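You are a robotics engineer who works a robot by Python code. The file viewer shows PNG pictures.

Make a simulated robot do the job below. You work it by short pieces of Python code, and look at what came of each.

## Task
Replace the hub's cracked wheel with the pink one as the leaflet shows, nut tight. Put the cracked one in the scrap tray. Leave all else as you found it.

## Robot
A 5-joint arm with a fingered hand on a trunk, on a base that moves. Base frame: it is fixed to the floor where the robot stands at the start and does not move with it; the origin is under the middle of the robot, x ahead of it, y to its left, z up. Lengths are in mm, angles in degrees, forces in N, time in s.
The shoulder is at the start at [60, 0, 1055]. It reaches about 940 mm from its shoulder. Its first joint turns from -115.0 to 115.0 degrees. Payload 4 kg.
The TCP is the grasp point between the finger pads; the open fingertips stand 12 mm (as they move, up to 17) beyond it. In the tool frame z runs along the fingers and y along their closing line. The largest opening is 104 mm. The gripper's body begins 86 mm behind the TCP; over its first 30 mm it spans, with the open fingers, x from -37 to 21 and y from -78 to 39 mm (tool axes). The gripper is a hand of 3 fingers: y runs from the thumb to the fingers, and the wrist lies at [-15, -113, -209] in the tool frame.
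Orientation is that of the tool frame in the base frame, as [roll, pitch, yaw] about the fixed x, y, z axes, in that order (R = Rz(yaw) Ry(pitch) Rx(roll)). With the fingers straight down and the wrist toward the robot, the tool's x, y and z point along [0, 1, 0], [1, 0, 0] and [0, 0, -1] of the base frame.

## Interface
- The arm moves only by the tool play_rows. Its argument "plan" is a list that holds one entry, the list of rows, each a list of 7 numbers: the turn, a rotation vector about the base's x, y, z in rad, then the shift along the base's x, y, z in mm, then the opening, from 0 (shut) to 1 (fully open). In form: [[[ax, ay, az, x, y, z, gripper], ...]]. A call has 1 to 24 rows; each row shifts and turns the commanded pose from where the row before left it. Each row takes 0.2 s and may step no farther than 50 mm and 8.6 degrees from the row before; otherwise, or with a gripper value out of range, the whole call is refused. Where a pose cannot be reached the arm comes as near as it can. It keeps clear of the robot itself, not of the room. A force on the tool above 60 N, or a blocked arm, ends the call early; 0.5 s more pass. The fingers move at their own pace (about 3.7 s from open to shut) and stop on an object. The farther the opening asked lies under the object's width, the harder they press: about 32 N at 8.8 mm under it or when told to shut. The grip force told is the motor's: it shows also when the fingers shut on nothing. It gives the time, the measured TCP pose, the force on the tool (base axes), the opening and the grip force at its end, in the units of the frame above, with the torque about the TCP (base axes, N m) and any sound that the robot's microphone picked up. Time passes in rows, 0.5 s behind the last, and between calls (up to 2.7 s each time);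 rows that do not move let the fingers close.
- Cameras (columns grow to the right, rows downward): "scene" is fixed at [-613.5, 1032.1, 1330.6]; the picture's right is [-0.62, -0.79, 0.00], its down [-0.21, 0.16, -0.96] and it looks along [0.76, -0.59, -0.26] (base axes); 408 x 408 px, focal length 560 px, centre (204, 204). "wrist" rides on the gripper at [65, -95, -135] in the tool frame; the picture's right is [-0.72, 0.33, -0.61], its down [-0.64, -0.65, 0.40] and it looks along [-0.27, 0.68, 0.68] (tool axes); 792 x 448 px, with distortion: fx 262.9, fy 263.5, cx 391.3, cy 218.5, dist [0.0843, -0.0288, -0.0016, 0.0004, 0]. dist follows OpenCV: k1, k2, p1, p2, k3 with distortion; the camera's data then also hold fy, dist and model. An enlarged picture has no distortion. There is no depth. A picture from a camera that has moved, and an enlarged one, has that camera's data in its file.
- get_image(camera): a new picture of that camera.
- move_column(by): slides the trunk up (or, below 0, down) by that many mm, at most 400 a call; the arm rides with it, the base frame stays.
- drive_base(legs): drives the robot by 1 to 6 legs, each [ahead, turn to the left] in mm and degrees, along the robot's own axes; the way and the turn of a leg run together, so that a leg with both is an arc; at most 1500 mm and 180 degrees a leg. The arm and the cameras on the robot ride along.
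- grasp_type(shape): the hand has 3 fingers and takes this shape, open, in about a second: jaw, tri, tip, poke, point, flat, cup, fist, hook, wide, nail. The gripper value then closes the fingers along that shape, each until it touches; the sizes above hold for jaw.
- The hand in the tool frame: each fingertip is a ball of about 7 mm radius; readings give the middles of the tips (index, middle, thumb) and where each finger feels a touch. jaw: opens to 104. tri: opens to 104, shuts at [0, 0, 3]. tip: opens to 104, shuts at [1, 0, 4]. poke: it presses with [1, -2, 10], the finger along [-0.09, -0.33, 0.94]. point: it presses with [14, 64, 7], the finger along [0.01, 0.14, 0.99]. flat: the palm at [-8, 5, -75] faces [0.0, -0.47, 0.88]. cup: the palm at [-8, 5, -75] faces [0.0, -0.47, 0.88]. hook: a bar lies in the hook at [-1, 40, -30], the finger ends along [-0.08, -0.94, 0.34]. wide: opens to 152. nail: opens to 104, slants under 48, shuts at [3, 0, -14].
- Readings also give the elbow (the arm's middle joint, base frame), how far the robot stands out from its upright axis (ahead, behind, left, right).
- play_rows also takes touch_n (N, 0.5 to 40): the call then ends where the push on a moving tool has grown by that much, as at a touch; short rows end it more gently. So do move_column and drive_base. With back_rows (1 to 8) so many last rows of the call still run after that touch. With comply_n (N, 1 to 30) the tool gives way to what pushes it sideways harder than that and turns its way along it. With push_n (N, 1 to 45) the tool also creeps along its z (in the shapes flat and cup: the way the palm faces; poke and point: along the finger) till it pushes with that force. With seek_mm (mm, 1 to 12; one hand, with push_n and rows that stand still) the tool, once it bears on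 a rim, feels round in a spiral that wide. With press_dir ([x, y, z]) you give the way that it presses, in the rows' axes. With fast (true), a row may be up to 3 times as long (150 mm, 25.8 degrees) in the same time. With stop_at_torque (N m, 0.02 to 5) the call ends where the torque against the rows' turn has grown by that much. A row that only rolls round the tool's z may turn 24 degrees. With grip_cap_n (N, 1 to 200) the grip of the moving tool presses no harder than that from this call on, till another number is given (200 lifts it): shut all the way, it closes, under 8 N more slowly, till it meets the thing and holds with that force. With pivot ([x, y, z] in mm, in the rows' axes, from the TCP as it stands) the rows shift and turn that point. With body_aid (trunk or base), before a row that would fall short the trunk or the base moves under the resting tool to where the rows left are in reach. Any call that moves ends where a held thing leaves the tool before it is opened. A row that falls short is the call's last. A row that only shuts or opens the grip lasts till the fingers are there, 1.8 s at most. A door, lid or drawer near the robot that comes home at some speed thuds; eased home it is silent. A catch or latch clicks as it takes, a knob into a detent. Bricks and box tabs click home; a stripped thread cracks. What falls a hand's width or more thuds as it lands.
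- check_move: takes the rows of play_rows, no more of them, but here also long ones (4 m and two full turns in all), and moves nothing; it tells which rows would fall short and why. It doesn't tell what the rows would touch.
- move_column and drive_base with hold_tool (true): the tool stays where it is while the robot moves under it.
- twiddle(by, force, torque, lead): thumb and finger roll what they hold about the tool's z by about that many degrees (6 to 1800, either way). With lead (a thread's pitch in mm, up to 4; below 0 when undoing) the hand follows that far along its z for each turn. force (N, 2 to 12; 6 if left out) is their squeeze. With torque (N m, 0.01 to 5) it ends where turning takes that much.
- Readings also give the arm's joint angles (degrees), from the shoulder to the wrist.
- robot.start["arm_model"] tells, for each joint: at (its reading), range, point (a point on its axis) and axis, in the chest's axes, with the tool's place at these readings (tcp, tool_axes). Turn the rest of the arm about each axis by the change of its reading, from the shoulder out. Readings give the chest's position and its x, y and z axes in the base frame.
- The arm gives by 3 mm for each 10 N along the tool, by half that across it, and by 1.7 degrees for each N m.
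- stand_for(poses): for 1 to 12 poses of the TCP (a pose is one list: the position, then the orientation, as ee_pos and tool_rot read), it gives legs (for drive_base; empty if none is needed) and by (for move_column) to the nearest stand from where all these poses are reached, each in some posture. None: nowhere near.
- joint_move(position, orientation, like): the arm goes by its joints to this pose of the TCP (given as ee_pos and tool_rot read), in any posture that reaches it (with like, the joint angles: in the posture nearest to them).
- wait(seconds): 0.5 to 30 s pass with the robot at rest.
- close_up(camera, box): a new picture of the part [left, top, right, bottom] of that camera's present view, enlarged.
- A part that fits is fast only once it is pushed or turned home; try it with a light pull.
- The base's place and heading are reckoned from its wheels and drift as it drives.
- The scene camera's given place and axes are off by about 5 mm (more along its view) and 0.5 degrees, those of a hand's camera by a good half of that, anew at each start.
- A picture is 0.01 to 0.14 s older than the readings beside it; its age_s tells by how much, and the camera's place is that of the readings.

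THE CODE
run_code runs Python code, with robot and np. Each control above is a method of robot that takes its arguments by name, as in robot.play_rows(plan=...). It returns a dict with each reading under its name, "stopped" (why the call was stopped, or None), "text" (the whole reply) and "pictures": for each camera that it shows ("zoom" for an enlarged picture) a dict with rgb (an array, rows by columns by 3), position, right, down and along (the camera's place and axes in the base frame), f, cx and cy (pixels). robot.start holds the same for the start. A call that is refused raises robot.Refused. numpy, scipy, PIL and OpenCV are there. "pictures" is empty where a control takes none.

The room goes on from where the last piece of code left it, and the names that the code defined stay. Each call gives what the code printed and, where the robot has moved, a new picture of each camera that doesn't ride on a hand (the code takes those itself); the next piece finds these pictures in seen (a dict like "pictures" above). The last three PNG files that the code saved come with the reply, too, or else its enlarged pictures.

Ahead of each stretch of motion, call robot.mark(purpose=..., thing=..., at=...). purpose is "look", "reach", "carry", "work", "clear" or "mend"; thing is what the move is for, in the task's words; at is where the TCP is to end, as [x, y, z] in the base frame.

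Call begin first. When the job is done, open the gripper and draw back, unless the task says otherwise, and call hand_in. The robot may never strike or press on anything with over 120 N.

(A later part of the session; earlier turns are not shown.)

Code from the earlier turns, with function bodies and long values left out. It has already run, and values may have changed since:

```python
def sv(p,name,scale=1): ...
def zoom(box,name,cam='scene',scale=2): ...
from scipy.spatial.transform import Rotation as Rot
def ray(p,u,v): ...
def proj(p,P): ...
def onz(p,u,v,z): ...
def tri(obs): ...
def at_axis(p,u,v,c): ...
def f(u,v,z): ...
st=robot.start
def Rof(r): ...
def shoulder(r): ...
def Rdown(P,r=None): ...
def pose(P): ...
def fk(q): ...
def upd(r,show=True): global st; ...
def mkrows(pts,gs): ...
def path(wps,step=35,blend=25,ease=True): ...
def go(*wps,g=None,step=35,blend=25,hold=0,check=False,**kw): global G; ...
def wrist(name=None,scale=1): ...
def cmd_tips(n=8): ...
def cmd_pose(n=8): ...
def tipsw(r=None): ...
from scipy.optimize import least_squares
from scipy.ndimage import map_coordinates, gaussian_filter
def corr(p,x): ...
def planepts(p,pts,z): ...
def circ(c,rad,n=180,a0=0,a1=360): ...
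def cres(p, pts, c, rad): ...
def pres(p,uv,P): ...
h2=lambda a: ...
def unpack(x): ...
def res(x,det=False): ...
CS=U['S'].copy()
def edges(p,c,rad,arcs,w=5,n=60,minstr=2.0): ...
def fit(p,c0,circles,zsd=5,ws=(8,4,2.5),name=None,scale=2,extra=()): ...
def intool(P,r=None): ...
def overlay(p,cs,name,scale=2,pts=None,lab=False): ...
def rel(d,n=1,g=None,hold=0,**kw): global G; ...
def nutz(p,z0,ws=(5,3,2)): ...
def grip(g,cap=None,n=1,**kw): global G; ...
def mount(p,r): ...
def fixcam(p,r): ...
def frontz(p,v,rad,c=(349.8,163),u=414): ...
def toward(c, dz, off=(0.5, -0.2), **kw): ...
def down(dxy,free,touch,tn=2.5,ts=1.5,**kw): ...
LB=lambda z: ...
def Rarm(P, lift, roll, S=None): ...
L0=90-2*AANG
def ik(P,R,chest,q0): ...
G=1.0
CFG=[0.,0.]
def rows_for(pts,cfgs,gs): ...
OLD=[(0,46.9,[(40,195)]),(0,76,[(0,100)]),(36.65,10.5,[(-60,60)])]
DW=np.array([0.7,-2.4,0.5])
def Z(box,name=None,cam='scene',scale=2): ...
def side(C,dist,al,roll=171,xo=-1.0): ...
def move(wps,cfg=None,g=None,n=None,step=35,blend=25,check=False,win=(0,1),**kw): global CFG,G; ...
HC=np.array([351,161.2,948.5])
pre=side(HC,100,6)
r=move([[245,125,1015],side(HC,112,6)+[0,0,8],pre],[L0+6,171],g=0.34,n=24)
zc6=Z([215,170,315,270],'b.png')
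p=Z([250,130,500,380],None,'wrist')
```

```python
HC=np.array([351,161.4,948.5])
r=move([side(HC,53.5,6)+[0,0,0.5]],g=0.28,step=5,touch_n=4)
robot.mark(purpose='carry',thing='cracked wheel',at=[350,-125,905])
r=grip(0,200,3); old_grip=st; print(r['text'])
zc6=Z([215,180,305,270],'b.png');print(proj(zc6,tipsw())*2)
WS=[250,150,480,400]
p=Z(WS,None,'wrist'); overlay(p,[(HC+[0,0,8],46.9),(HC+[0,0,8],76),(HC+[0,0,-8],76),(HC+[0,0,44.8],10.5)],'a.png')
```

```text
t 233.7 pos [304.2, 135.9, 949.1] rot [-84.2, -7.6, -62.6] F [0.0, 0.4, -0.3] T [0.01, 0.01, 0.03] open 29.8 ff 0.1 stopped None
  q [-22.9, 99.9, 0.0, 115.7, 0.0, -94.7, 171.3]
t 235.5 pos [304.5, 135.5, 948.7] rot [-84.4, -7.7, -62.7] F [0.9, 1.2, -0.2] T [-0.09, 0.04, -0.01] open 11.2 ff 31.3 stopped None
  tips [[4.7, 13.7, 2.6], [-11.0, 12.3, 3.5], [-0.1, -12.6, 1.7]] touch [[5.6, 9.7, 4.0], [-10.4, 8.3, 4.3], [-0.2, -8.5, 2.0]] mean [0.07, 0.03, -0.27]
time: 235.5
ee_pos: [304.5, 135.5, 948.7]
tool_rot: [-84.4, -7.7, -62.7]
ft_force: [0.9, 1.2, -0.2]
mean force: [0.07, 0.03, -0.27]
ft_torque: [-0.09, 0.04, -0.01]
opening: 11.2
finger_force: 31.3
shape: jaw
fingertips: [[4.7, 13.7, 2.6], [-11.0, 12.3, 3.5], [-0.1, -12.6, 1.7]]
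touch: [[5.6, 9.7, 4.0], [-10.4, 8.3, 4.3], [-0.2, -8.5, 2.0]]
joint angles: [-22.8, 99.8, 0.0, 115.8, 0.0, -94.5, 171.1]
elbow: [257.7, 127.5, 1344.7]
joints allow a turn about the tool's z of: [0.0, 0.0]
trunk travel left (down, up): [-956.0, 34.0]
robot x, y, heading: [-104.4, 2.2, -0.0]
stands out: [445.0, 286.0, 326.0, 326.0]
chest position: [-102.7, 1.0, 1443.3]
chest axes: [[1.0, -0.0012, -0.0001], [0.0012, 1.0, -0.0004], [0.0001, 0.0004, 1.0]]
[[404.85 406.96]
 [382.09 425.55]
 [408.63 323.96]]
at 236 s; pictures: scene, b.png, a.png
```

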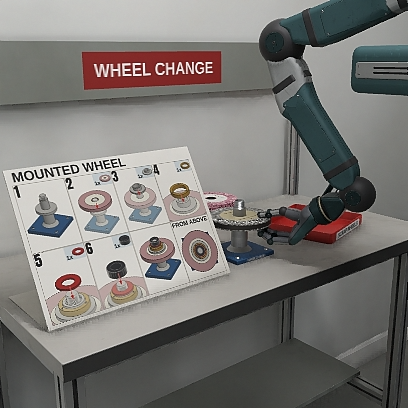

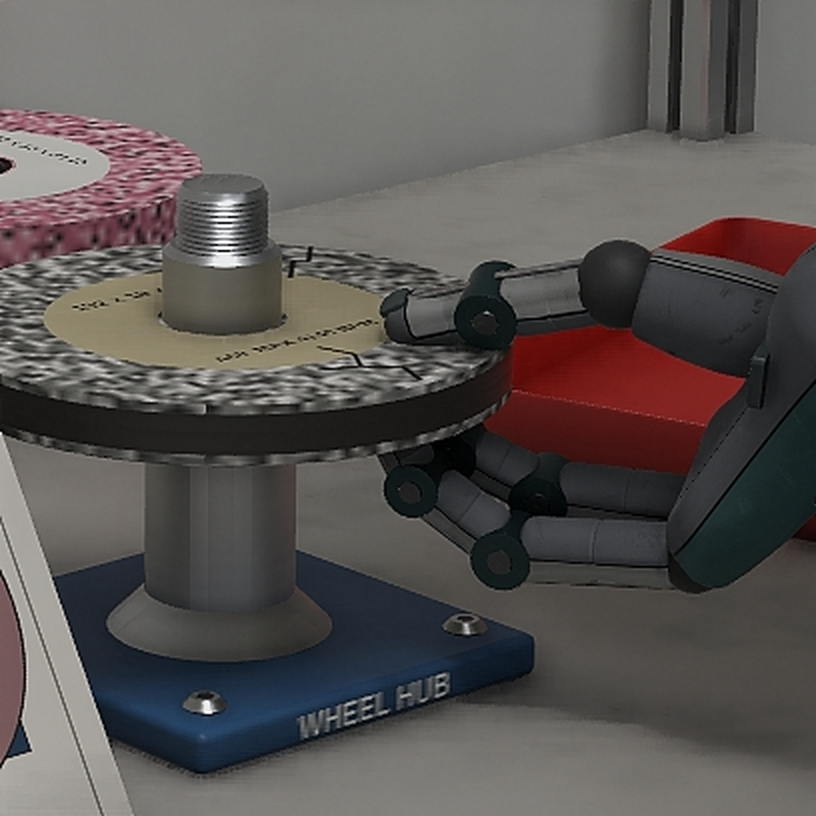

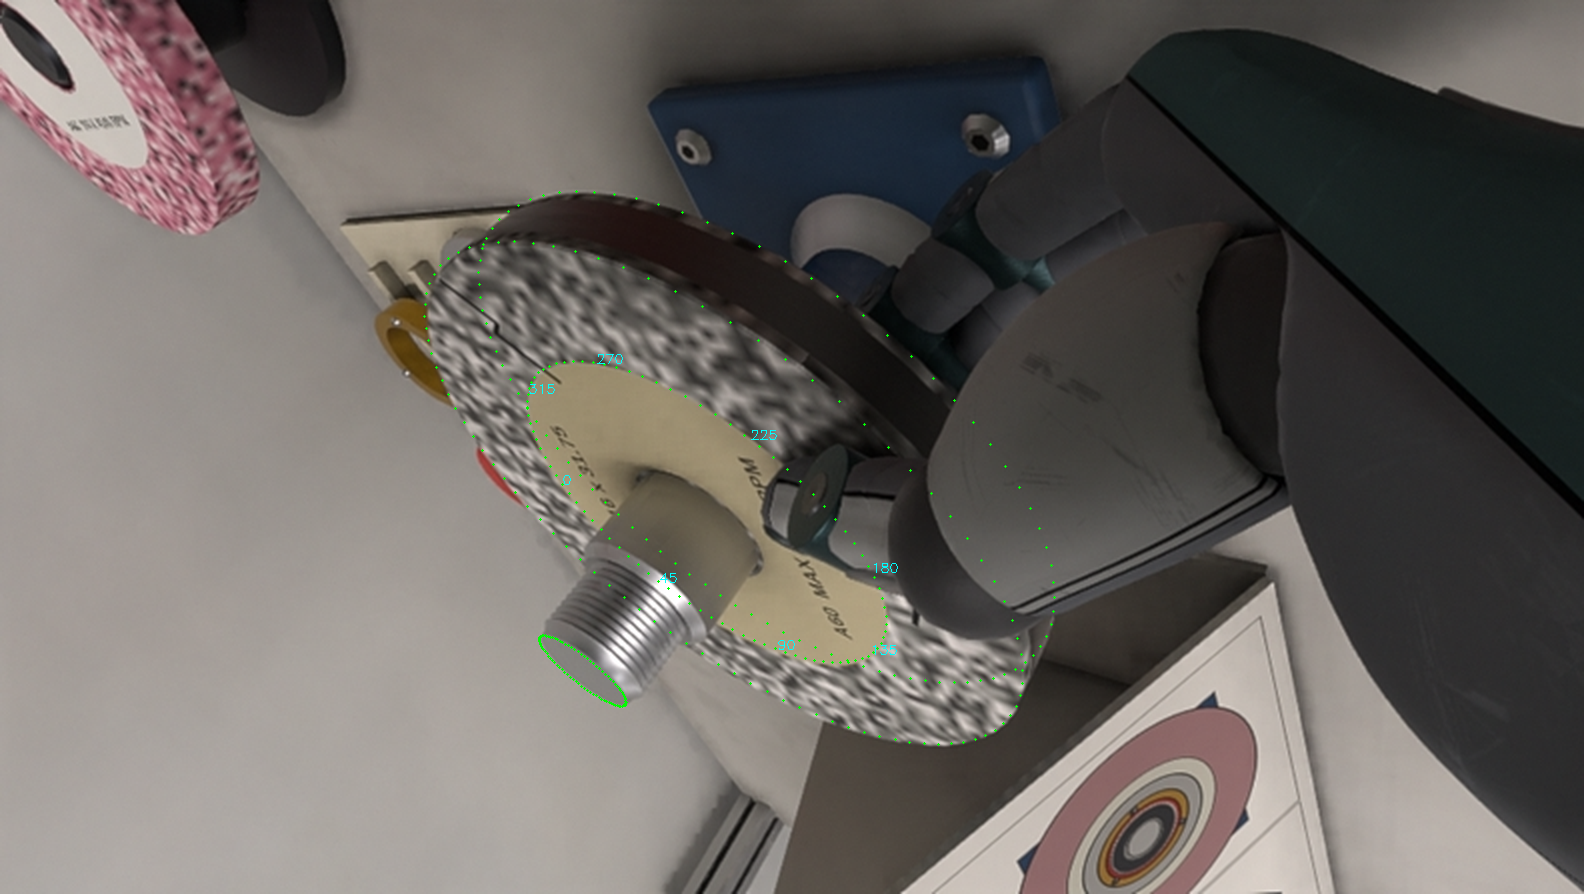

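```python
def axes(r=None):
    u=Rof(r or st).apply([0,0,1]);u[2]=0;u/=np.linalg.norm(u);return u,np.array([u[1],-u[0],0])
def wrench(C=None):
    u,x=axes();F=np.array(st.get('mean force') or st['ft_force']);T=np.array(st['ft_torque'])
    rr=(u*53.5 if C is None else np.array(C)-st['ee_pos'])/1000;rr[2]=0;Tc=T-np.cross(rr,F)
    print('  F u,x,up',np.array([F@u,F@x,F[2]]),'T tcp about u,x',np.array([T@u,T@x]),'T centre about u,x,z',np.array([Tc@u,Tc@x,Tc[2]]),'touch',st.get('touch'))
def rel2(d,dl=0,dr=0,n=1,hold=0,g=None,**kw):
    global CFG,G
    if g is not None:G=g
    P=np.array(st['ee_pos']);d=np.array(d,float);rows=[];R=Rarm(P,*CFG)
    for i in range(1,n+1):
        Rn=Rarm(P+d*i/n,CFG[0]+dl*i/n,CFG[1]+dr*i/n);rows.append([float(x) for x in (*(Rn*R.inv()).as_rotvec(),*(d/n),G)]);R=Rn
    CFG=[CFG[0]+dl,CFG[1]+dr]
    return upd(robot.play_rows(plan=[rows+[[0,0,0,0,0,0,G]]*hold],**kw))
def local(p,c,tilt):
    # the camera as seen from the frame of a tilted wheel (origin at c)
    u,x=axes(p['st']);R=Rot.from_rotvec(np.radians(tilt[0]*x+tilt[1]*u)).inv();q=dict(p)
    q['position']=R.apply(p['position']-c)
    for k in('right','down','along'):q[k]=R.apply(np.array(p[k]))
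    return q
def fit5(views,c0,t0=(0,0),ws=(10,5,3),names=(),pr=(3,3,3,5,5)):
    x=np.r_[c0,t0].astype(float);x00=x.copy()
    for w in ws:
        E=[[edges(local(p,x[:3],x[3:]),np.array([0,0,dz]),rad,arcs,w*k,n=90) for dz,rad,arcs in cs] for p,cs,k in views]
        def fn(x):
            return np.concatenate([cres(local(p,x[:3],x[3:]),e,np.array([0,0,dz]),rad)/.3 for (p,cs,k),Es in zip(views,E) for e,(dz,rad,_) in zip(Es,cs) if len(e)]+[(x-x00)/pr])
        s=least_squares(fn,x,loss='soft_l1' if w>4 else 'cauchy');x=s.x
    for (p,cs,k),Es,nm in zip(views,E,names):
        if nm: overlay(local(p,x[:3],x[3:]),[(np.array([0,0,dz]),rad) for dz,rad,_ in cs],nm,2,np.concatenate(Es))
    print('wheel top centre',x[:3],'pitch up, roll',x[3:],'tool',intool(x[:3]),'med',round(float(np.median(abs(s.fun))*.3),2))
    return x
OW=[(0,46.9,[(220,370),(75,150)]),(-16,76,[(215,280)]),(0,76,[(-40,10),(60,110)])]
OS=[(0,46.9,[(0,180)]),(-16,76,[(70,170)])]
SB=[200,170,300,270]
xw=fit5([(p,OW,1),(zc6,OS,.6)],HC+[0,0,8]); wrench()
r=rel2([0,0,4],dl=3,n=3,hold=2); wrench()
pw=Z(WS,None,'wrist');ps=Z(SB)
xw=fit5([(pw,OW,1),(ps,OS,.6)],HC+[0,0,10],names=('a.png','b.png'))
```

```text
wheel top centre [349.88 161.21 957.06] pitch up, roll [ 0.25 -0.06] tool [-0.9  -3.43 52.7 ] med 0.19
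  F u,x,up [ 0.08  0.01 -0.27] T tcp about u,x [-0.06 -0.08] T centre about u,x,z [-0.06 -0.06 -0.01] touch [[5.6, 9.7, 4.0], [-10.4, 8.3, 4.3], [-0.2, -8.5, 2.0]]
t 236.8 pos [304.8, 135.8, 951.5] rot [-81.9, -8.1, -62.8] F [1.0, 0.3, -5.7] T [-0.14, 0.19, -0.01] open 11.0 ff 32.0 stopped None
  F u,x,up [ 0.9   0.14 -5.7 ] T tcp about u,x [-0.03 -0.23] T centre about u,x,z [-0.03  0.07 -0.  ] touch [[4.0, 10.1, 3.8], [-9.7, 8.6, 5.3], [-0.2, -8.3, 2.5]]
wheel top centre [350.31 161.36 958.32] pitch up, roll [-1.72  1.02] tool [-0.95  0.39 52.63] med 0.26
at 237 s; pictures: scene, a.png, b.png
```

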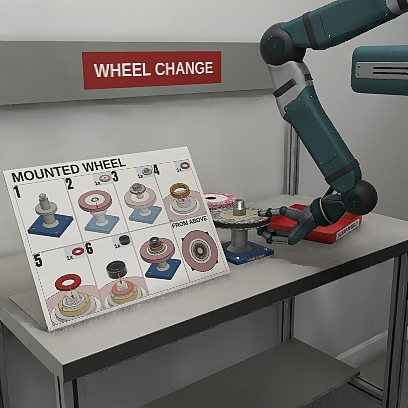

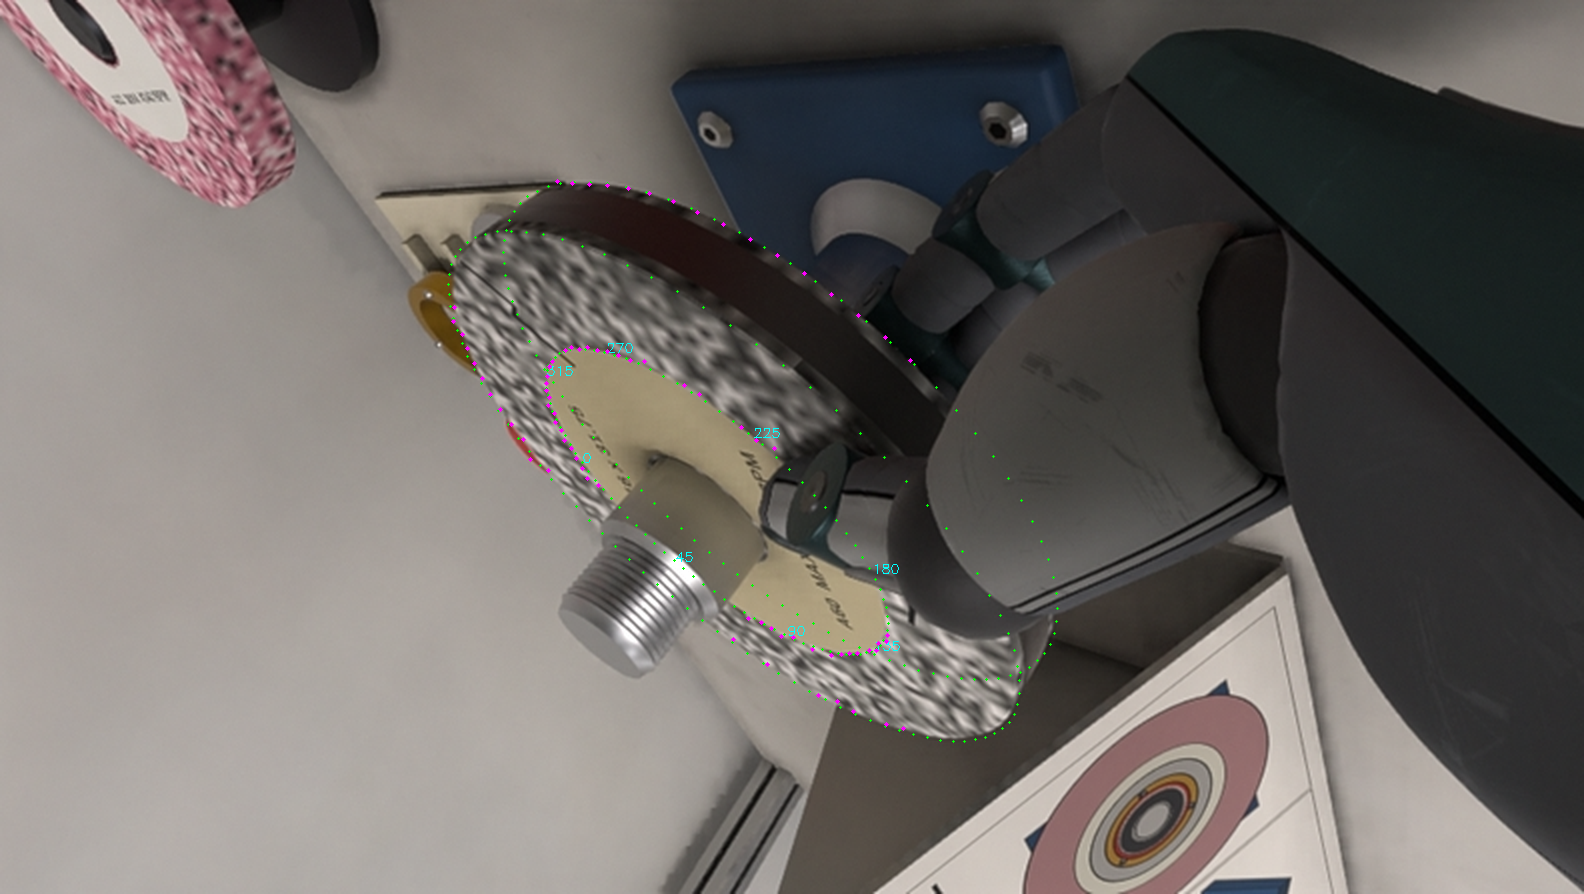

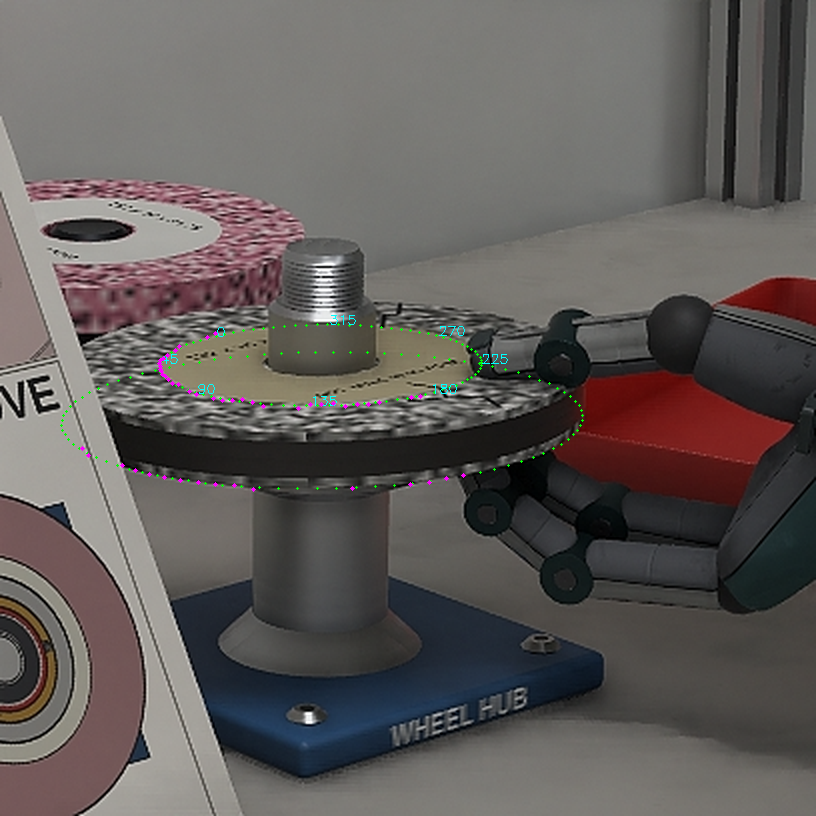

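```python
r=rel2([0,0,4],dl=4,n=3,hold=2); wrench()
pw=Z(WS,None,'wrist');ps=Z(SB)
xw=fit5([(pw,OW,1),(ps,OS,.6)],xw[:3]+[0,0,4.5],(-1,1),names=('a.png','b.png'))
```

```text
t 237.9 pos [304.9, 135.3, 954.6] rot [-78.6, -8.3, -63.3] F [0.0, 0.9, -14.9] T [-0.3, 0.52, -0.02] open 11.0 ff 32.2 stopped None
  F u,x,up [ -0.06  -0.1  -14.16] T tcp about u,x [-0.02 -0.6 ] T centre about u,x,z [-0.02  0.16 -0.03] touch [[3.7, 11.1, 3.8], [-9.3, 9.4, 7.8], [-0.2, -8.0, 1.1]]
wheel top centre [350.63 160.94 961.05] pitch up, roll [-2.95  1.19] tool [-1.4   3.77 52.67] med 0.38
at 238 s; pictures: scene, a.png, b.png
```

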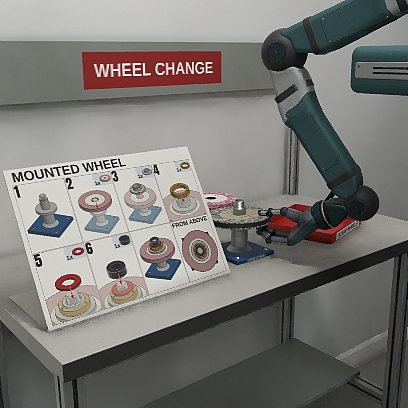

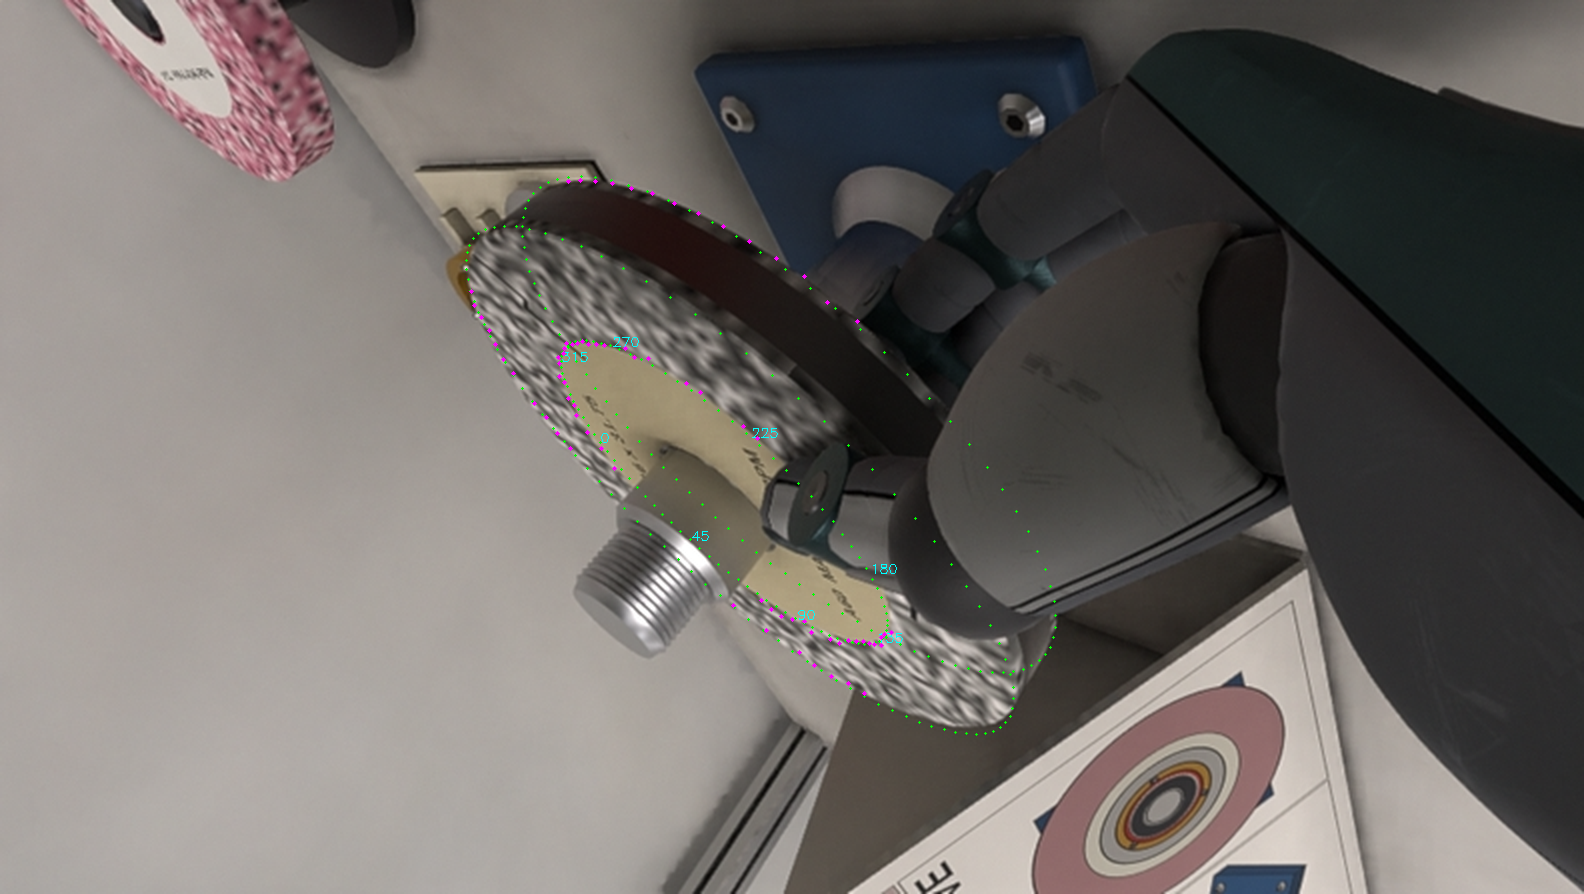

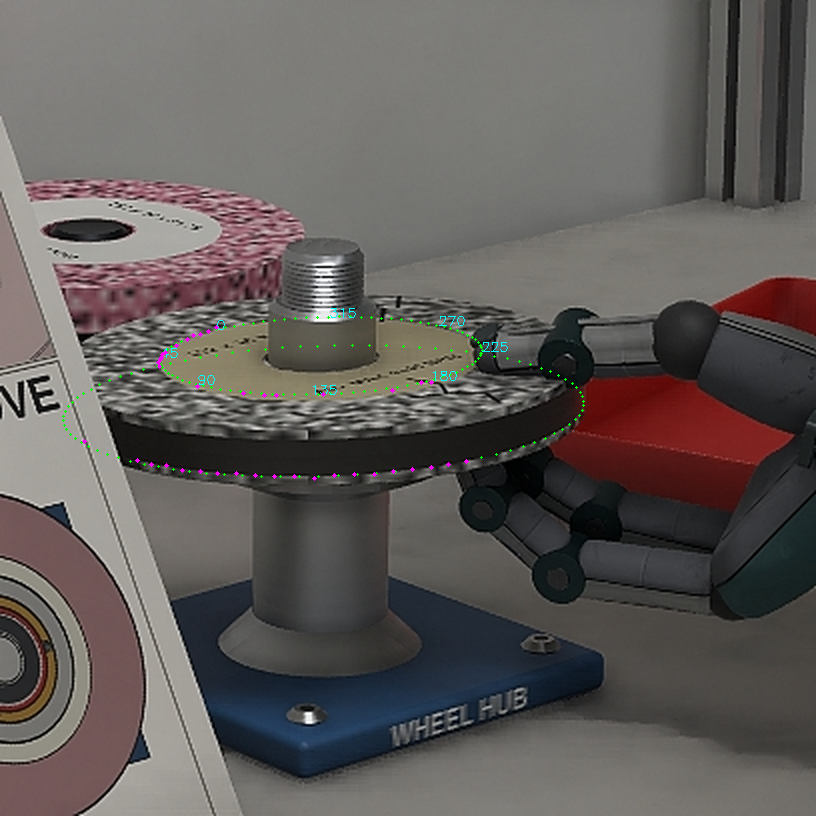

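```python
robot.mark(purpose='work',thing='cracked wheel',at=[304.8,135.5,1012])
r=rel2([0,0,-3],dl=2,n=3,hold=2); wrench()
pw=Z(WS,None,'wrist');ps=Z(SB)
xw=fit5([(pw,OW,1),(ps,OS,.5)],[350.3,161.3,960],(0,1),names=('a.png','b.png'),ws=(7,4,3))
```

```text
t 239.0 pos [305.4, 135.2, 954.4] rot [-75.9, -8.5, -63.9] F [-0.6, -0.2, -5.5] T [-0.18, 0.24, -0.01] open 11.0 ff 32.0 stopped None
  F u,x,up [-0.23  0.06 -5.6 ] T tcp about u,x [-0.05 -0.3 ] T centre about u,x,z [-0.05  0.   -0.01] touch [[3.3, 10.3, 4.0], [-9.7, 8.2, 5.7], [-0.8, -8.3, 0.8]]
wheel top centre [348.99 162.07 961.55] pitch up, roll [0.39 0.57] tool [-3.84  4.85 51.33] med 0.29
at 239 s; pictures: scene, a.png, b.png
```

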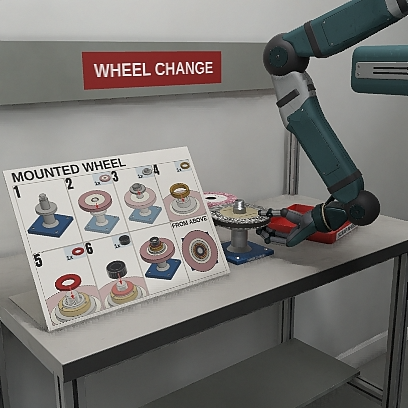

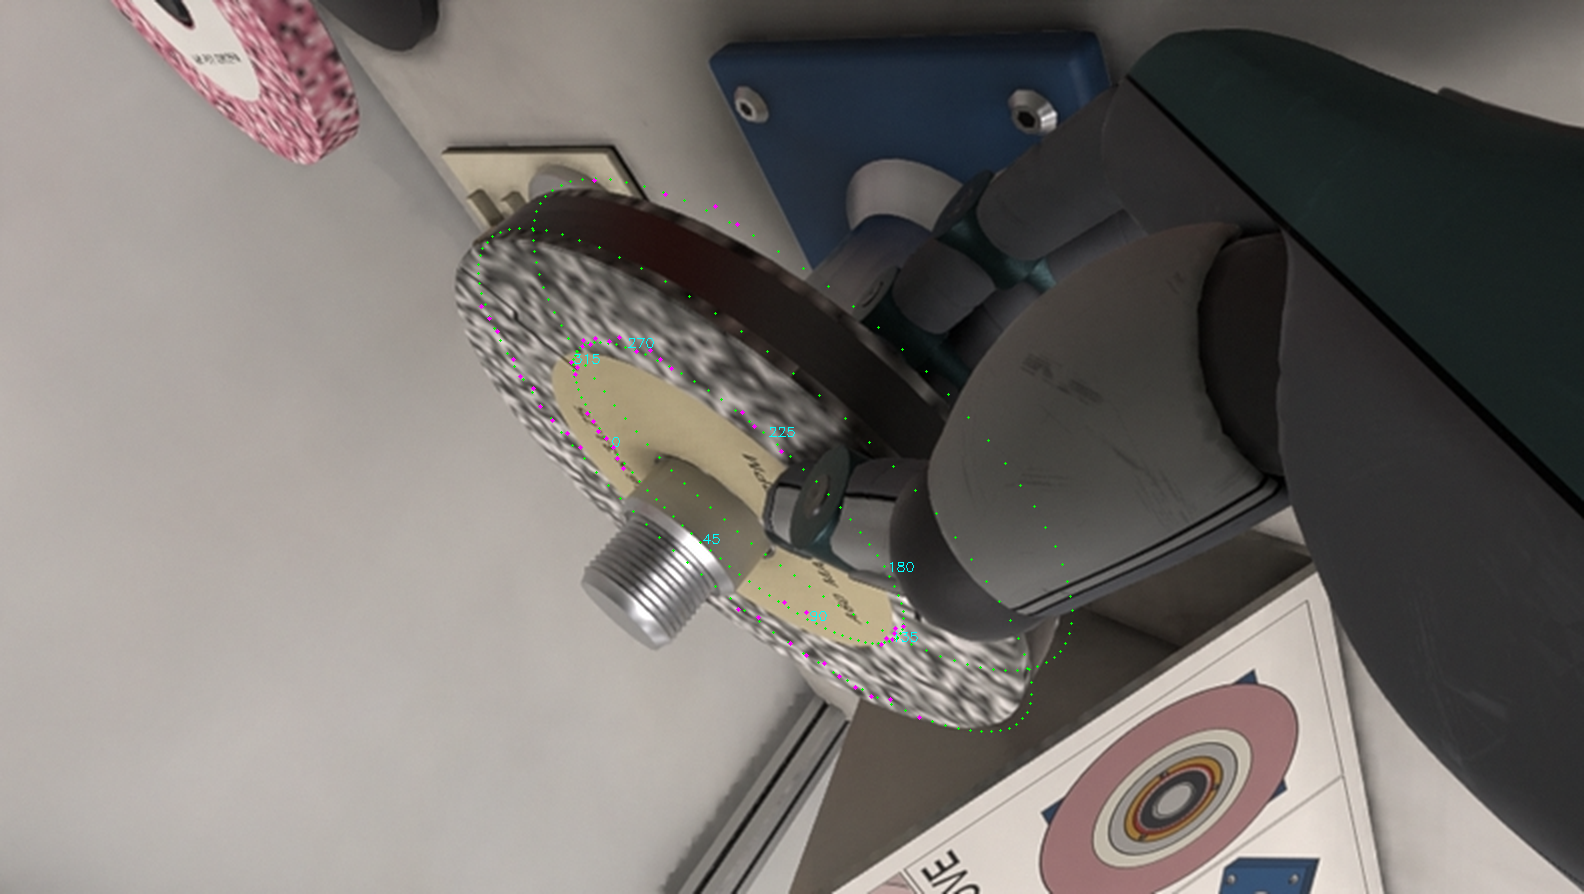

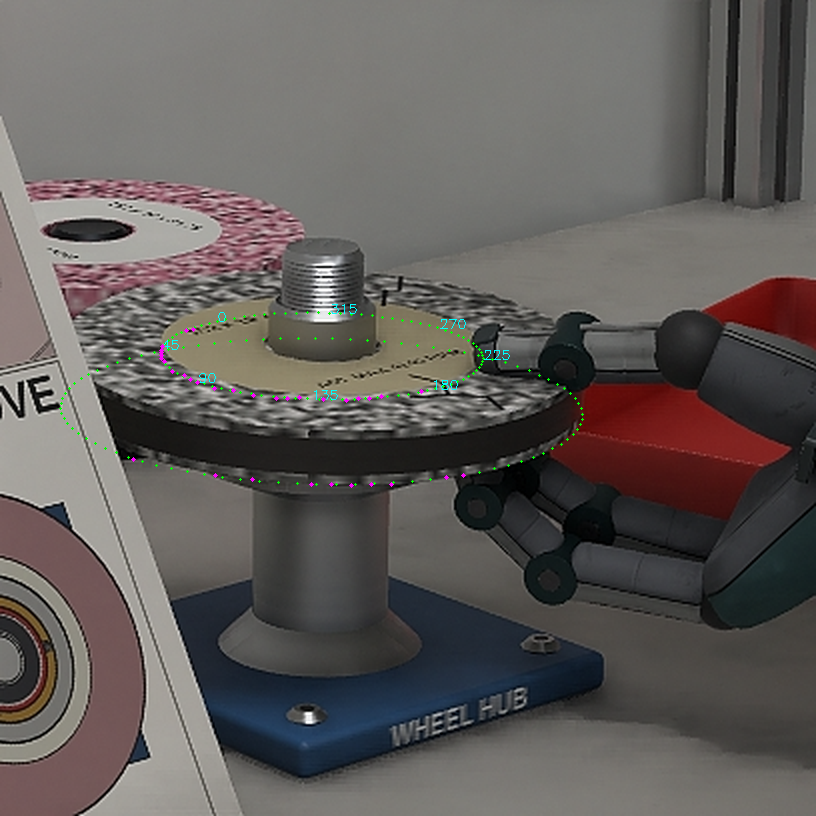

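```python
from scipy.optimize import minimize
def coarse(views,x0,span=(2,2,5,4,4),N=2500,seed=0):
    # random search for the pose whose label outline best parts smooth label from speckle
    maps=[]
    for p,cs,k in views:
        im=p['rgb'].astype(float);q=local(p,np.array(x0[:3]),x0[3:]);dz,rad,arcs=cs[0]
        uv=np.concatenate([proj(q,circ([0,0,0],rr,30,*a)) for a in arcs for rr in (30,35,40)]).astype(int)
        uv=uv[(uv[:,0]>=0)&(uv[:,1]>=0)&(uv[:,0]<im.shape[1])&(uv[:,1]<im.shape[0])]
        col=np.median(im[uv[:,1],uv[:,0]],0);ch=im/(im.sum(2,keepdims=True)+1);c0=col/col.sum()
        m=np.exp(-(np.linalg.norm(ch-c0,axis=2)/.025)**2)*(im.sum(2)>.6*col.sum())
        I=np.concatenate([circ([0,0,0],rad-2.5,40,*a) for a in arcs]);O=np.concatenate([circ([0,0,0],rad+2.5,40,*a) for a in arcs])
        maps.append((gaussian_filter(m,1.5*k),I,O))
    def sc(x):
        s=0
        for (p,cs,k),(m,I,O) in zip(views,maps):
            q=local(p,x[:3],x[3:]);a=proj(q,I)-.5;b=proj(q,O)-.5
            s+=(map_coordinates(m,a.T[::-1],order=1)-map_coordinates(m,b.T[::-1],order=1)).mean()
        return s
    rg=np.random.default_rng(seed);x=np.array(x0,float);b=sc(x)
    for i in range(N):
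        y=x+rg.normal(size=5)*span*(0.05**(i/N))*.7;s=sc(y)
        if s>b:x,b=y,s
    return x
def wfit(views,x0,names=(),**kw):
    x=coarse(views,np.array(x0,float),**kw);return fit5(views,x[:3],x[3:],ws=(4,3),names=names)
OS=[(0,46.9,[(0,180),(250,285)])]
xw=wfit([(pw,OW,1),(ps,OS,.6)],[350.3,161.3,963,0,0],names=('a.png','b.png'))
```

```text
wheel top centre [349.68 161.46 964.33] pitch up, roll [ 1.9  -1.16] tool [-2.59  2.39 52.32] med 0.28
at 239 s; pictures: a.png, b.png
```

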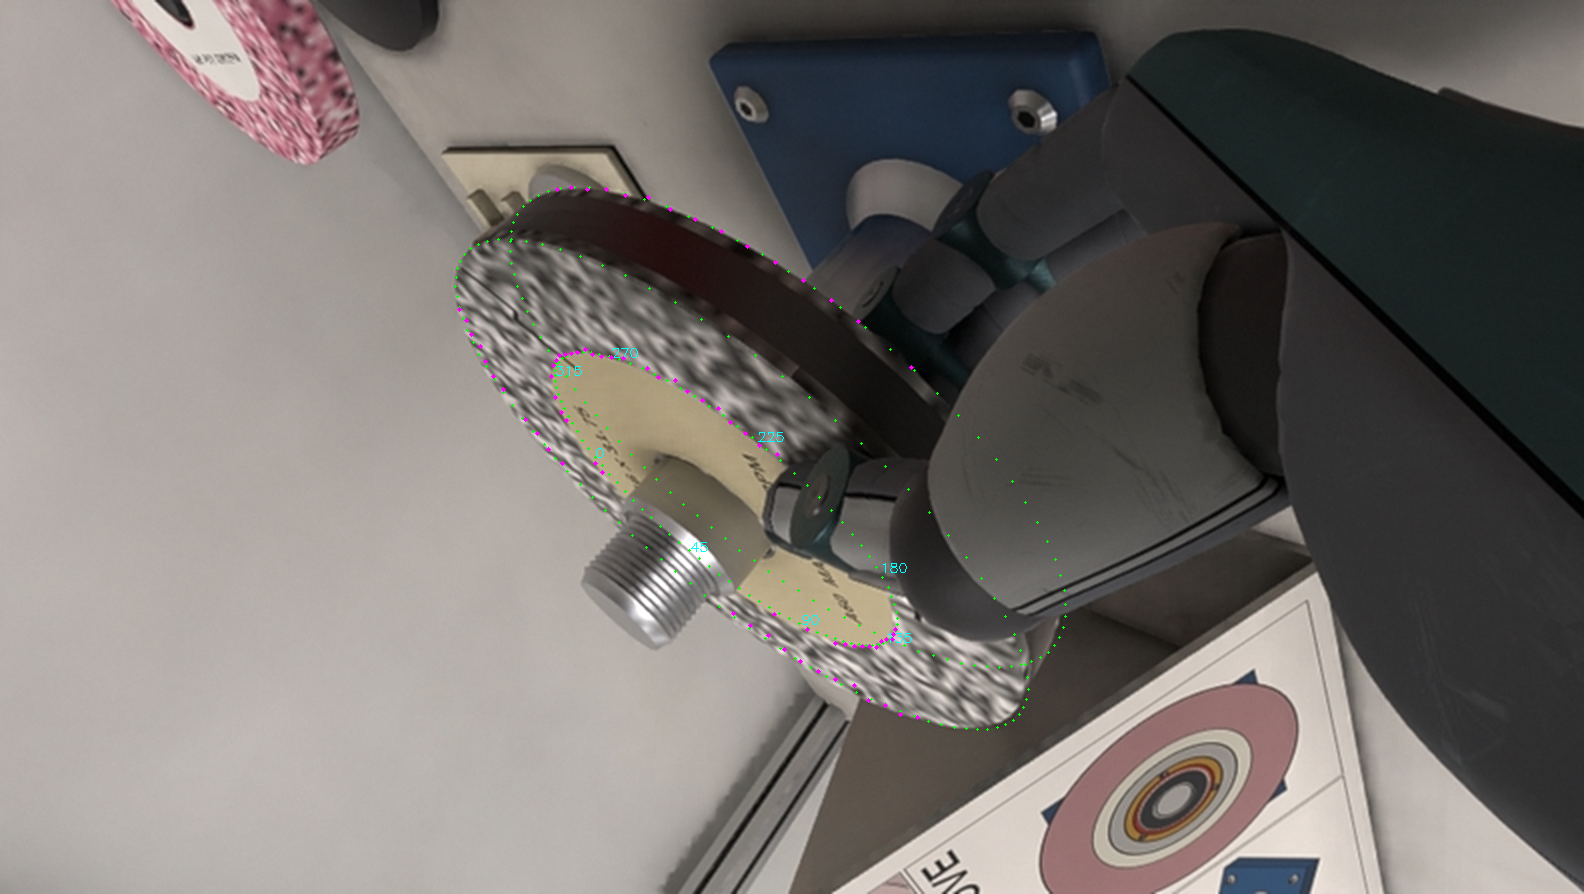

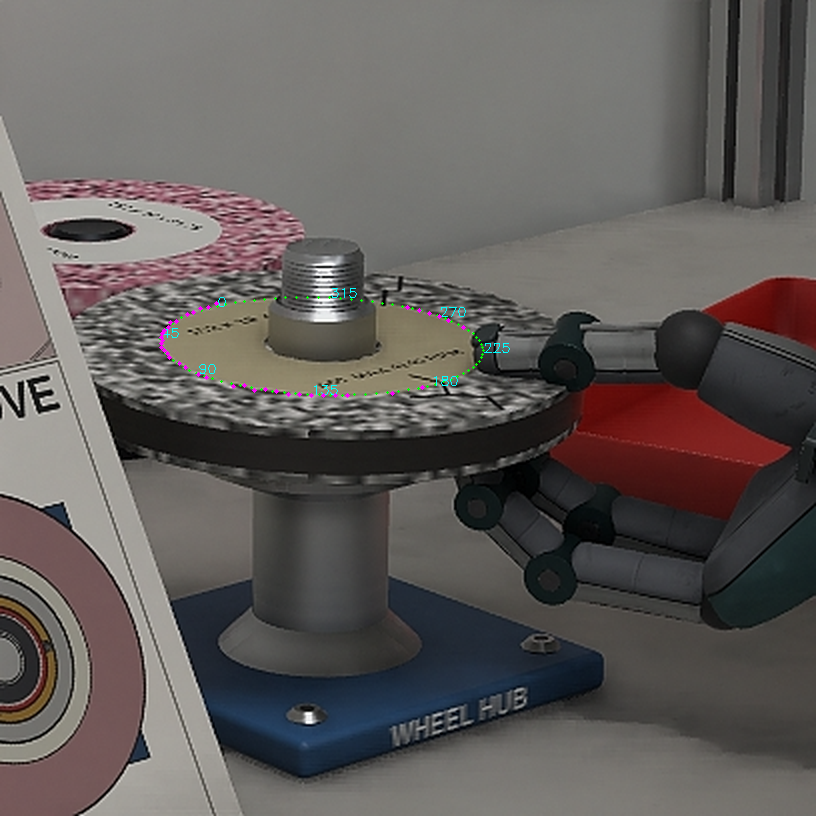

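```python
robot.mark(purpose='carry',thing='cracked wheel',at=[350,-125,905])
r=rel2([0,0,30],n=8,touch_n=6); wrench()
if not r['stopped']: r=rel2([0,0,32],n=3,hold=0); wrench()
pw=Z(WS,None,'wrist');ps=Z([200,150,300,250])
xw=wfit([(pw,OW,1),(ps,OS,.6)],np.r_[Rof(st).apply([-2.6,2.4,52.3])+st['ee_pos'],1.9,-1.2],names=('a.png','b.png')); print(st['joint angles'])
```

```text
t 241.3 pos [304.1, 134.2, 984.9] rot [-75.3, -8.4, -63.8] F [-0.5, -0.2, -6.0] T [-0.21, 0.28, 0.0] open 11.0 ff 31.7 stopped None
  F u,x,up [-0.53 -0.06 -6.  ] T tcp about u,x [-0.05 -0.35] T centre about u,x,z [-0.05 -0.03 -0.  ] touch [[4.0, 10.6, 4.0], [-9.5, 7.9, 5.5], [-1.0, -7.8, 0.6]]
t 242.4 pos [304.4, 136.1, 1017.0] rot [-75.4, -8.4, -63.9] F [0.3, -0.1, -6.5] T [-0.15, 0.28, 0.01] open 11.0 ff 32.9 stopped None
  F u,x,up [ 0.22  0.23 -6.5 ] T tcp about u,x [ 0.   -0.32] T centre about u,x,z [0.   0.03 0.02] touch [[4.6, 9.9, 3.8], [-9.6, 9.1, 5.8], [-1.2, -8.0, 1.0]]
wheel top centre [ 348.38  162.12 1028.29] pitch up, roll [ 3.19 -1.69] tool [-2.32  1.46 52.26] med 0.17
[-22.8, 96.0, 0.0, 122.8, 0.0, -106.7, 171.0]
at 242 s; pictures: scene, a.png, b.png
```

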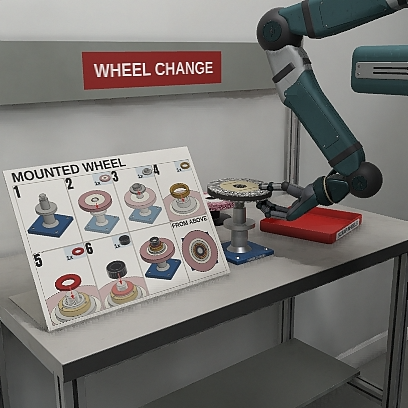

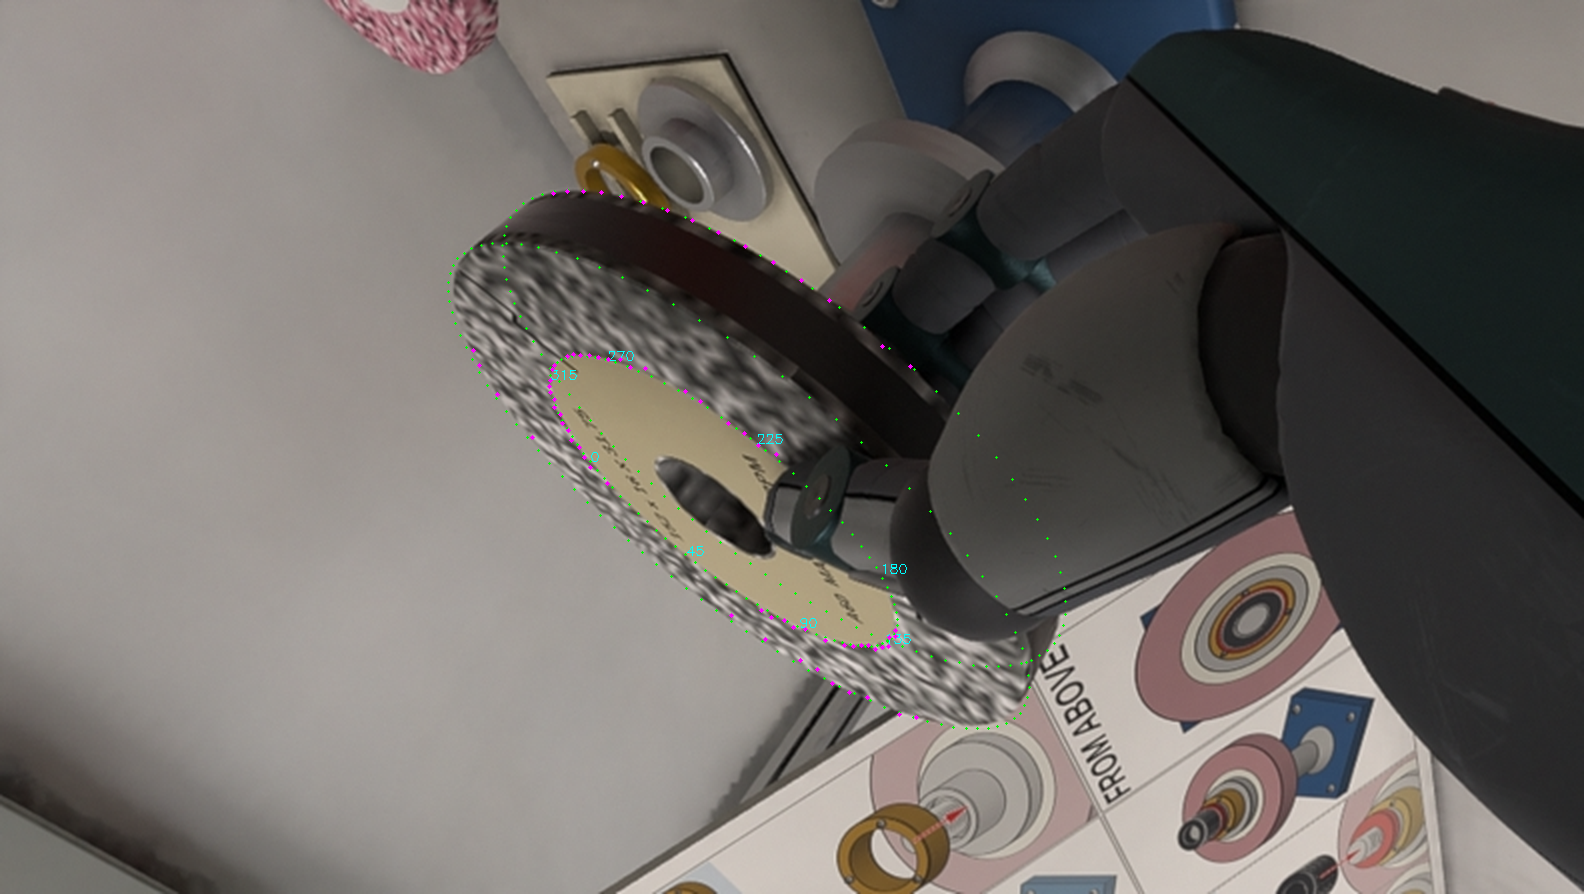

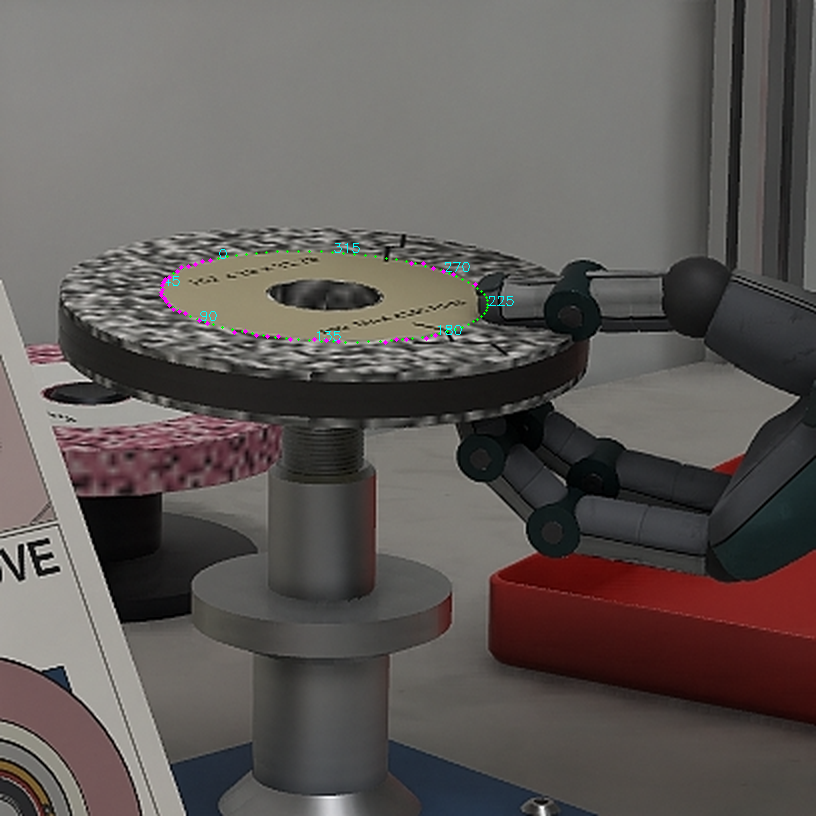

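```python
def ontoolx(p,u,v,x):
    o,d=ray(p,u/2,v/2);o=intool(o,p['st']);d=Rof(p['st']).inv().apply(d);return o+d*(x-o[0])/d[0]
print('DIP',ontoolx(ps,482,458,-19),'PIP',ontoolx(ps,553,530,-22),'MCP low',ontoolx(ps,735,581,-20),'PIP low',ontoolx(ps,553,557,-22))
u,x=axes();Rw=Rot.from_rotvec(np.radians(xw[3]*x+xw[4]*u))
old_ct=intool(xw[:3]); old_nt=Rof(st).inv().apply(Rw.apply([0,0,1]));print(old_ct,old_nt)
def lowedge(P,R):
    n=R.apply(old_nt);c=P+R.apply(old_ct)-16*n;d=np.array([0,0,-1.])+n*n[2];d/=np.linalg.norm(d);return c+76*d,d
TC=np.array([397.4,-146.4,864.])
P=np.array([350,-130,930.])
for _ in range(8):
    R=Rarm(P,L0-15,171);E,d=lowedge(P,R);dh=d*[1,1,0];dh/=np.linalg.norm(dh);P=P+(TC+76*dh-E)
print(P,E,d,np.degrees(np.arcsin(d[2])),R.apply([0,0,1]));PT_=P
wps=[[335,20,1017],PT_+[0,0,55],PT_+[0,0,14]]
move(wps,[L0-15,171],step=22,blend=50,win=(.3,.95),check=True)
r=move(wps,[L0-15,171],step=22,blend=50,win=(.3,.95)); wrench()
ps=Z([255,170,375,270],'b.png');pw=Z([200,120,500,440],'a.png','wrist')
```

```text
DIP [-19.    24.85  -8.41] PIP [-22.    37.17 -34.  ] MCP low [-20.    33.65 -87.21] PIP low [-22.    45.36 -35.86]
[-2.32  1.46 52.26] [ 0.12 -0.97  0.19]
[ 362.77 -141.75  927.67] [ 470.79 -166.15  864.  ] [ 0.86 -0.23 -0.45] -26.541986468976464 [ 0.94 -0.21 -0.26]
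16 rows, max turn 4.451205624173797 every row is in reach
fingertips at the last pose, as now bent (base frame): [[361.0, -148.0, 928.0], [366.0, -133.0, 927.0], [368.0, -143.0, 953.0]]
t 246.1 pos [363.7, -142.9, 940.3] rot [-105.0, -5.4, -101.3] F [0.6, 1.1, -7.2] T [0.05, 0.32, -0.02] open 10.5 ff 32.3 stopped None
  q [18.1, 82.8, 0.0, 117.2, 0.0, -58.3, 171.3]
  F u,x,up [ 0.34 -1.21 -7.2 ] T tcp about u,x [-0.02 -0.32] T centre about u,x,z [-0.02  0.06 -0.08] touch [[5.8, 11.1, 5.0], [-12.1, 10.0, 4.5], [-1.0, -6.9, 0.5]]
at 246 s; pictures: scene, b.png, a.png
```

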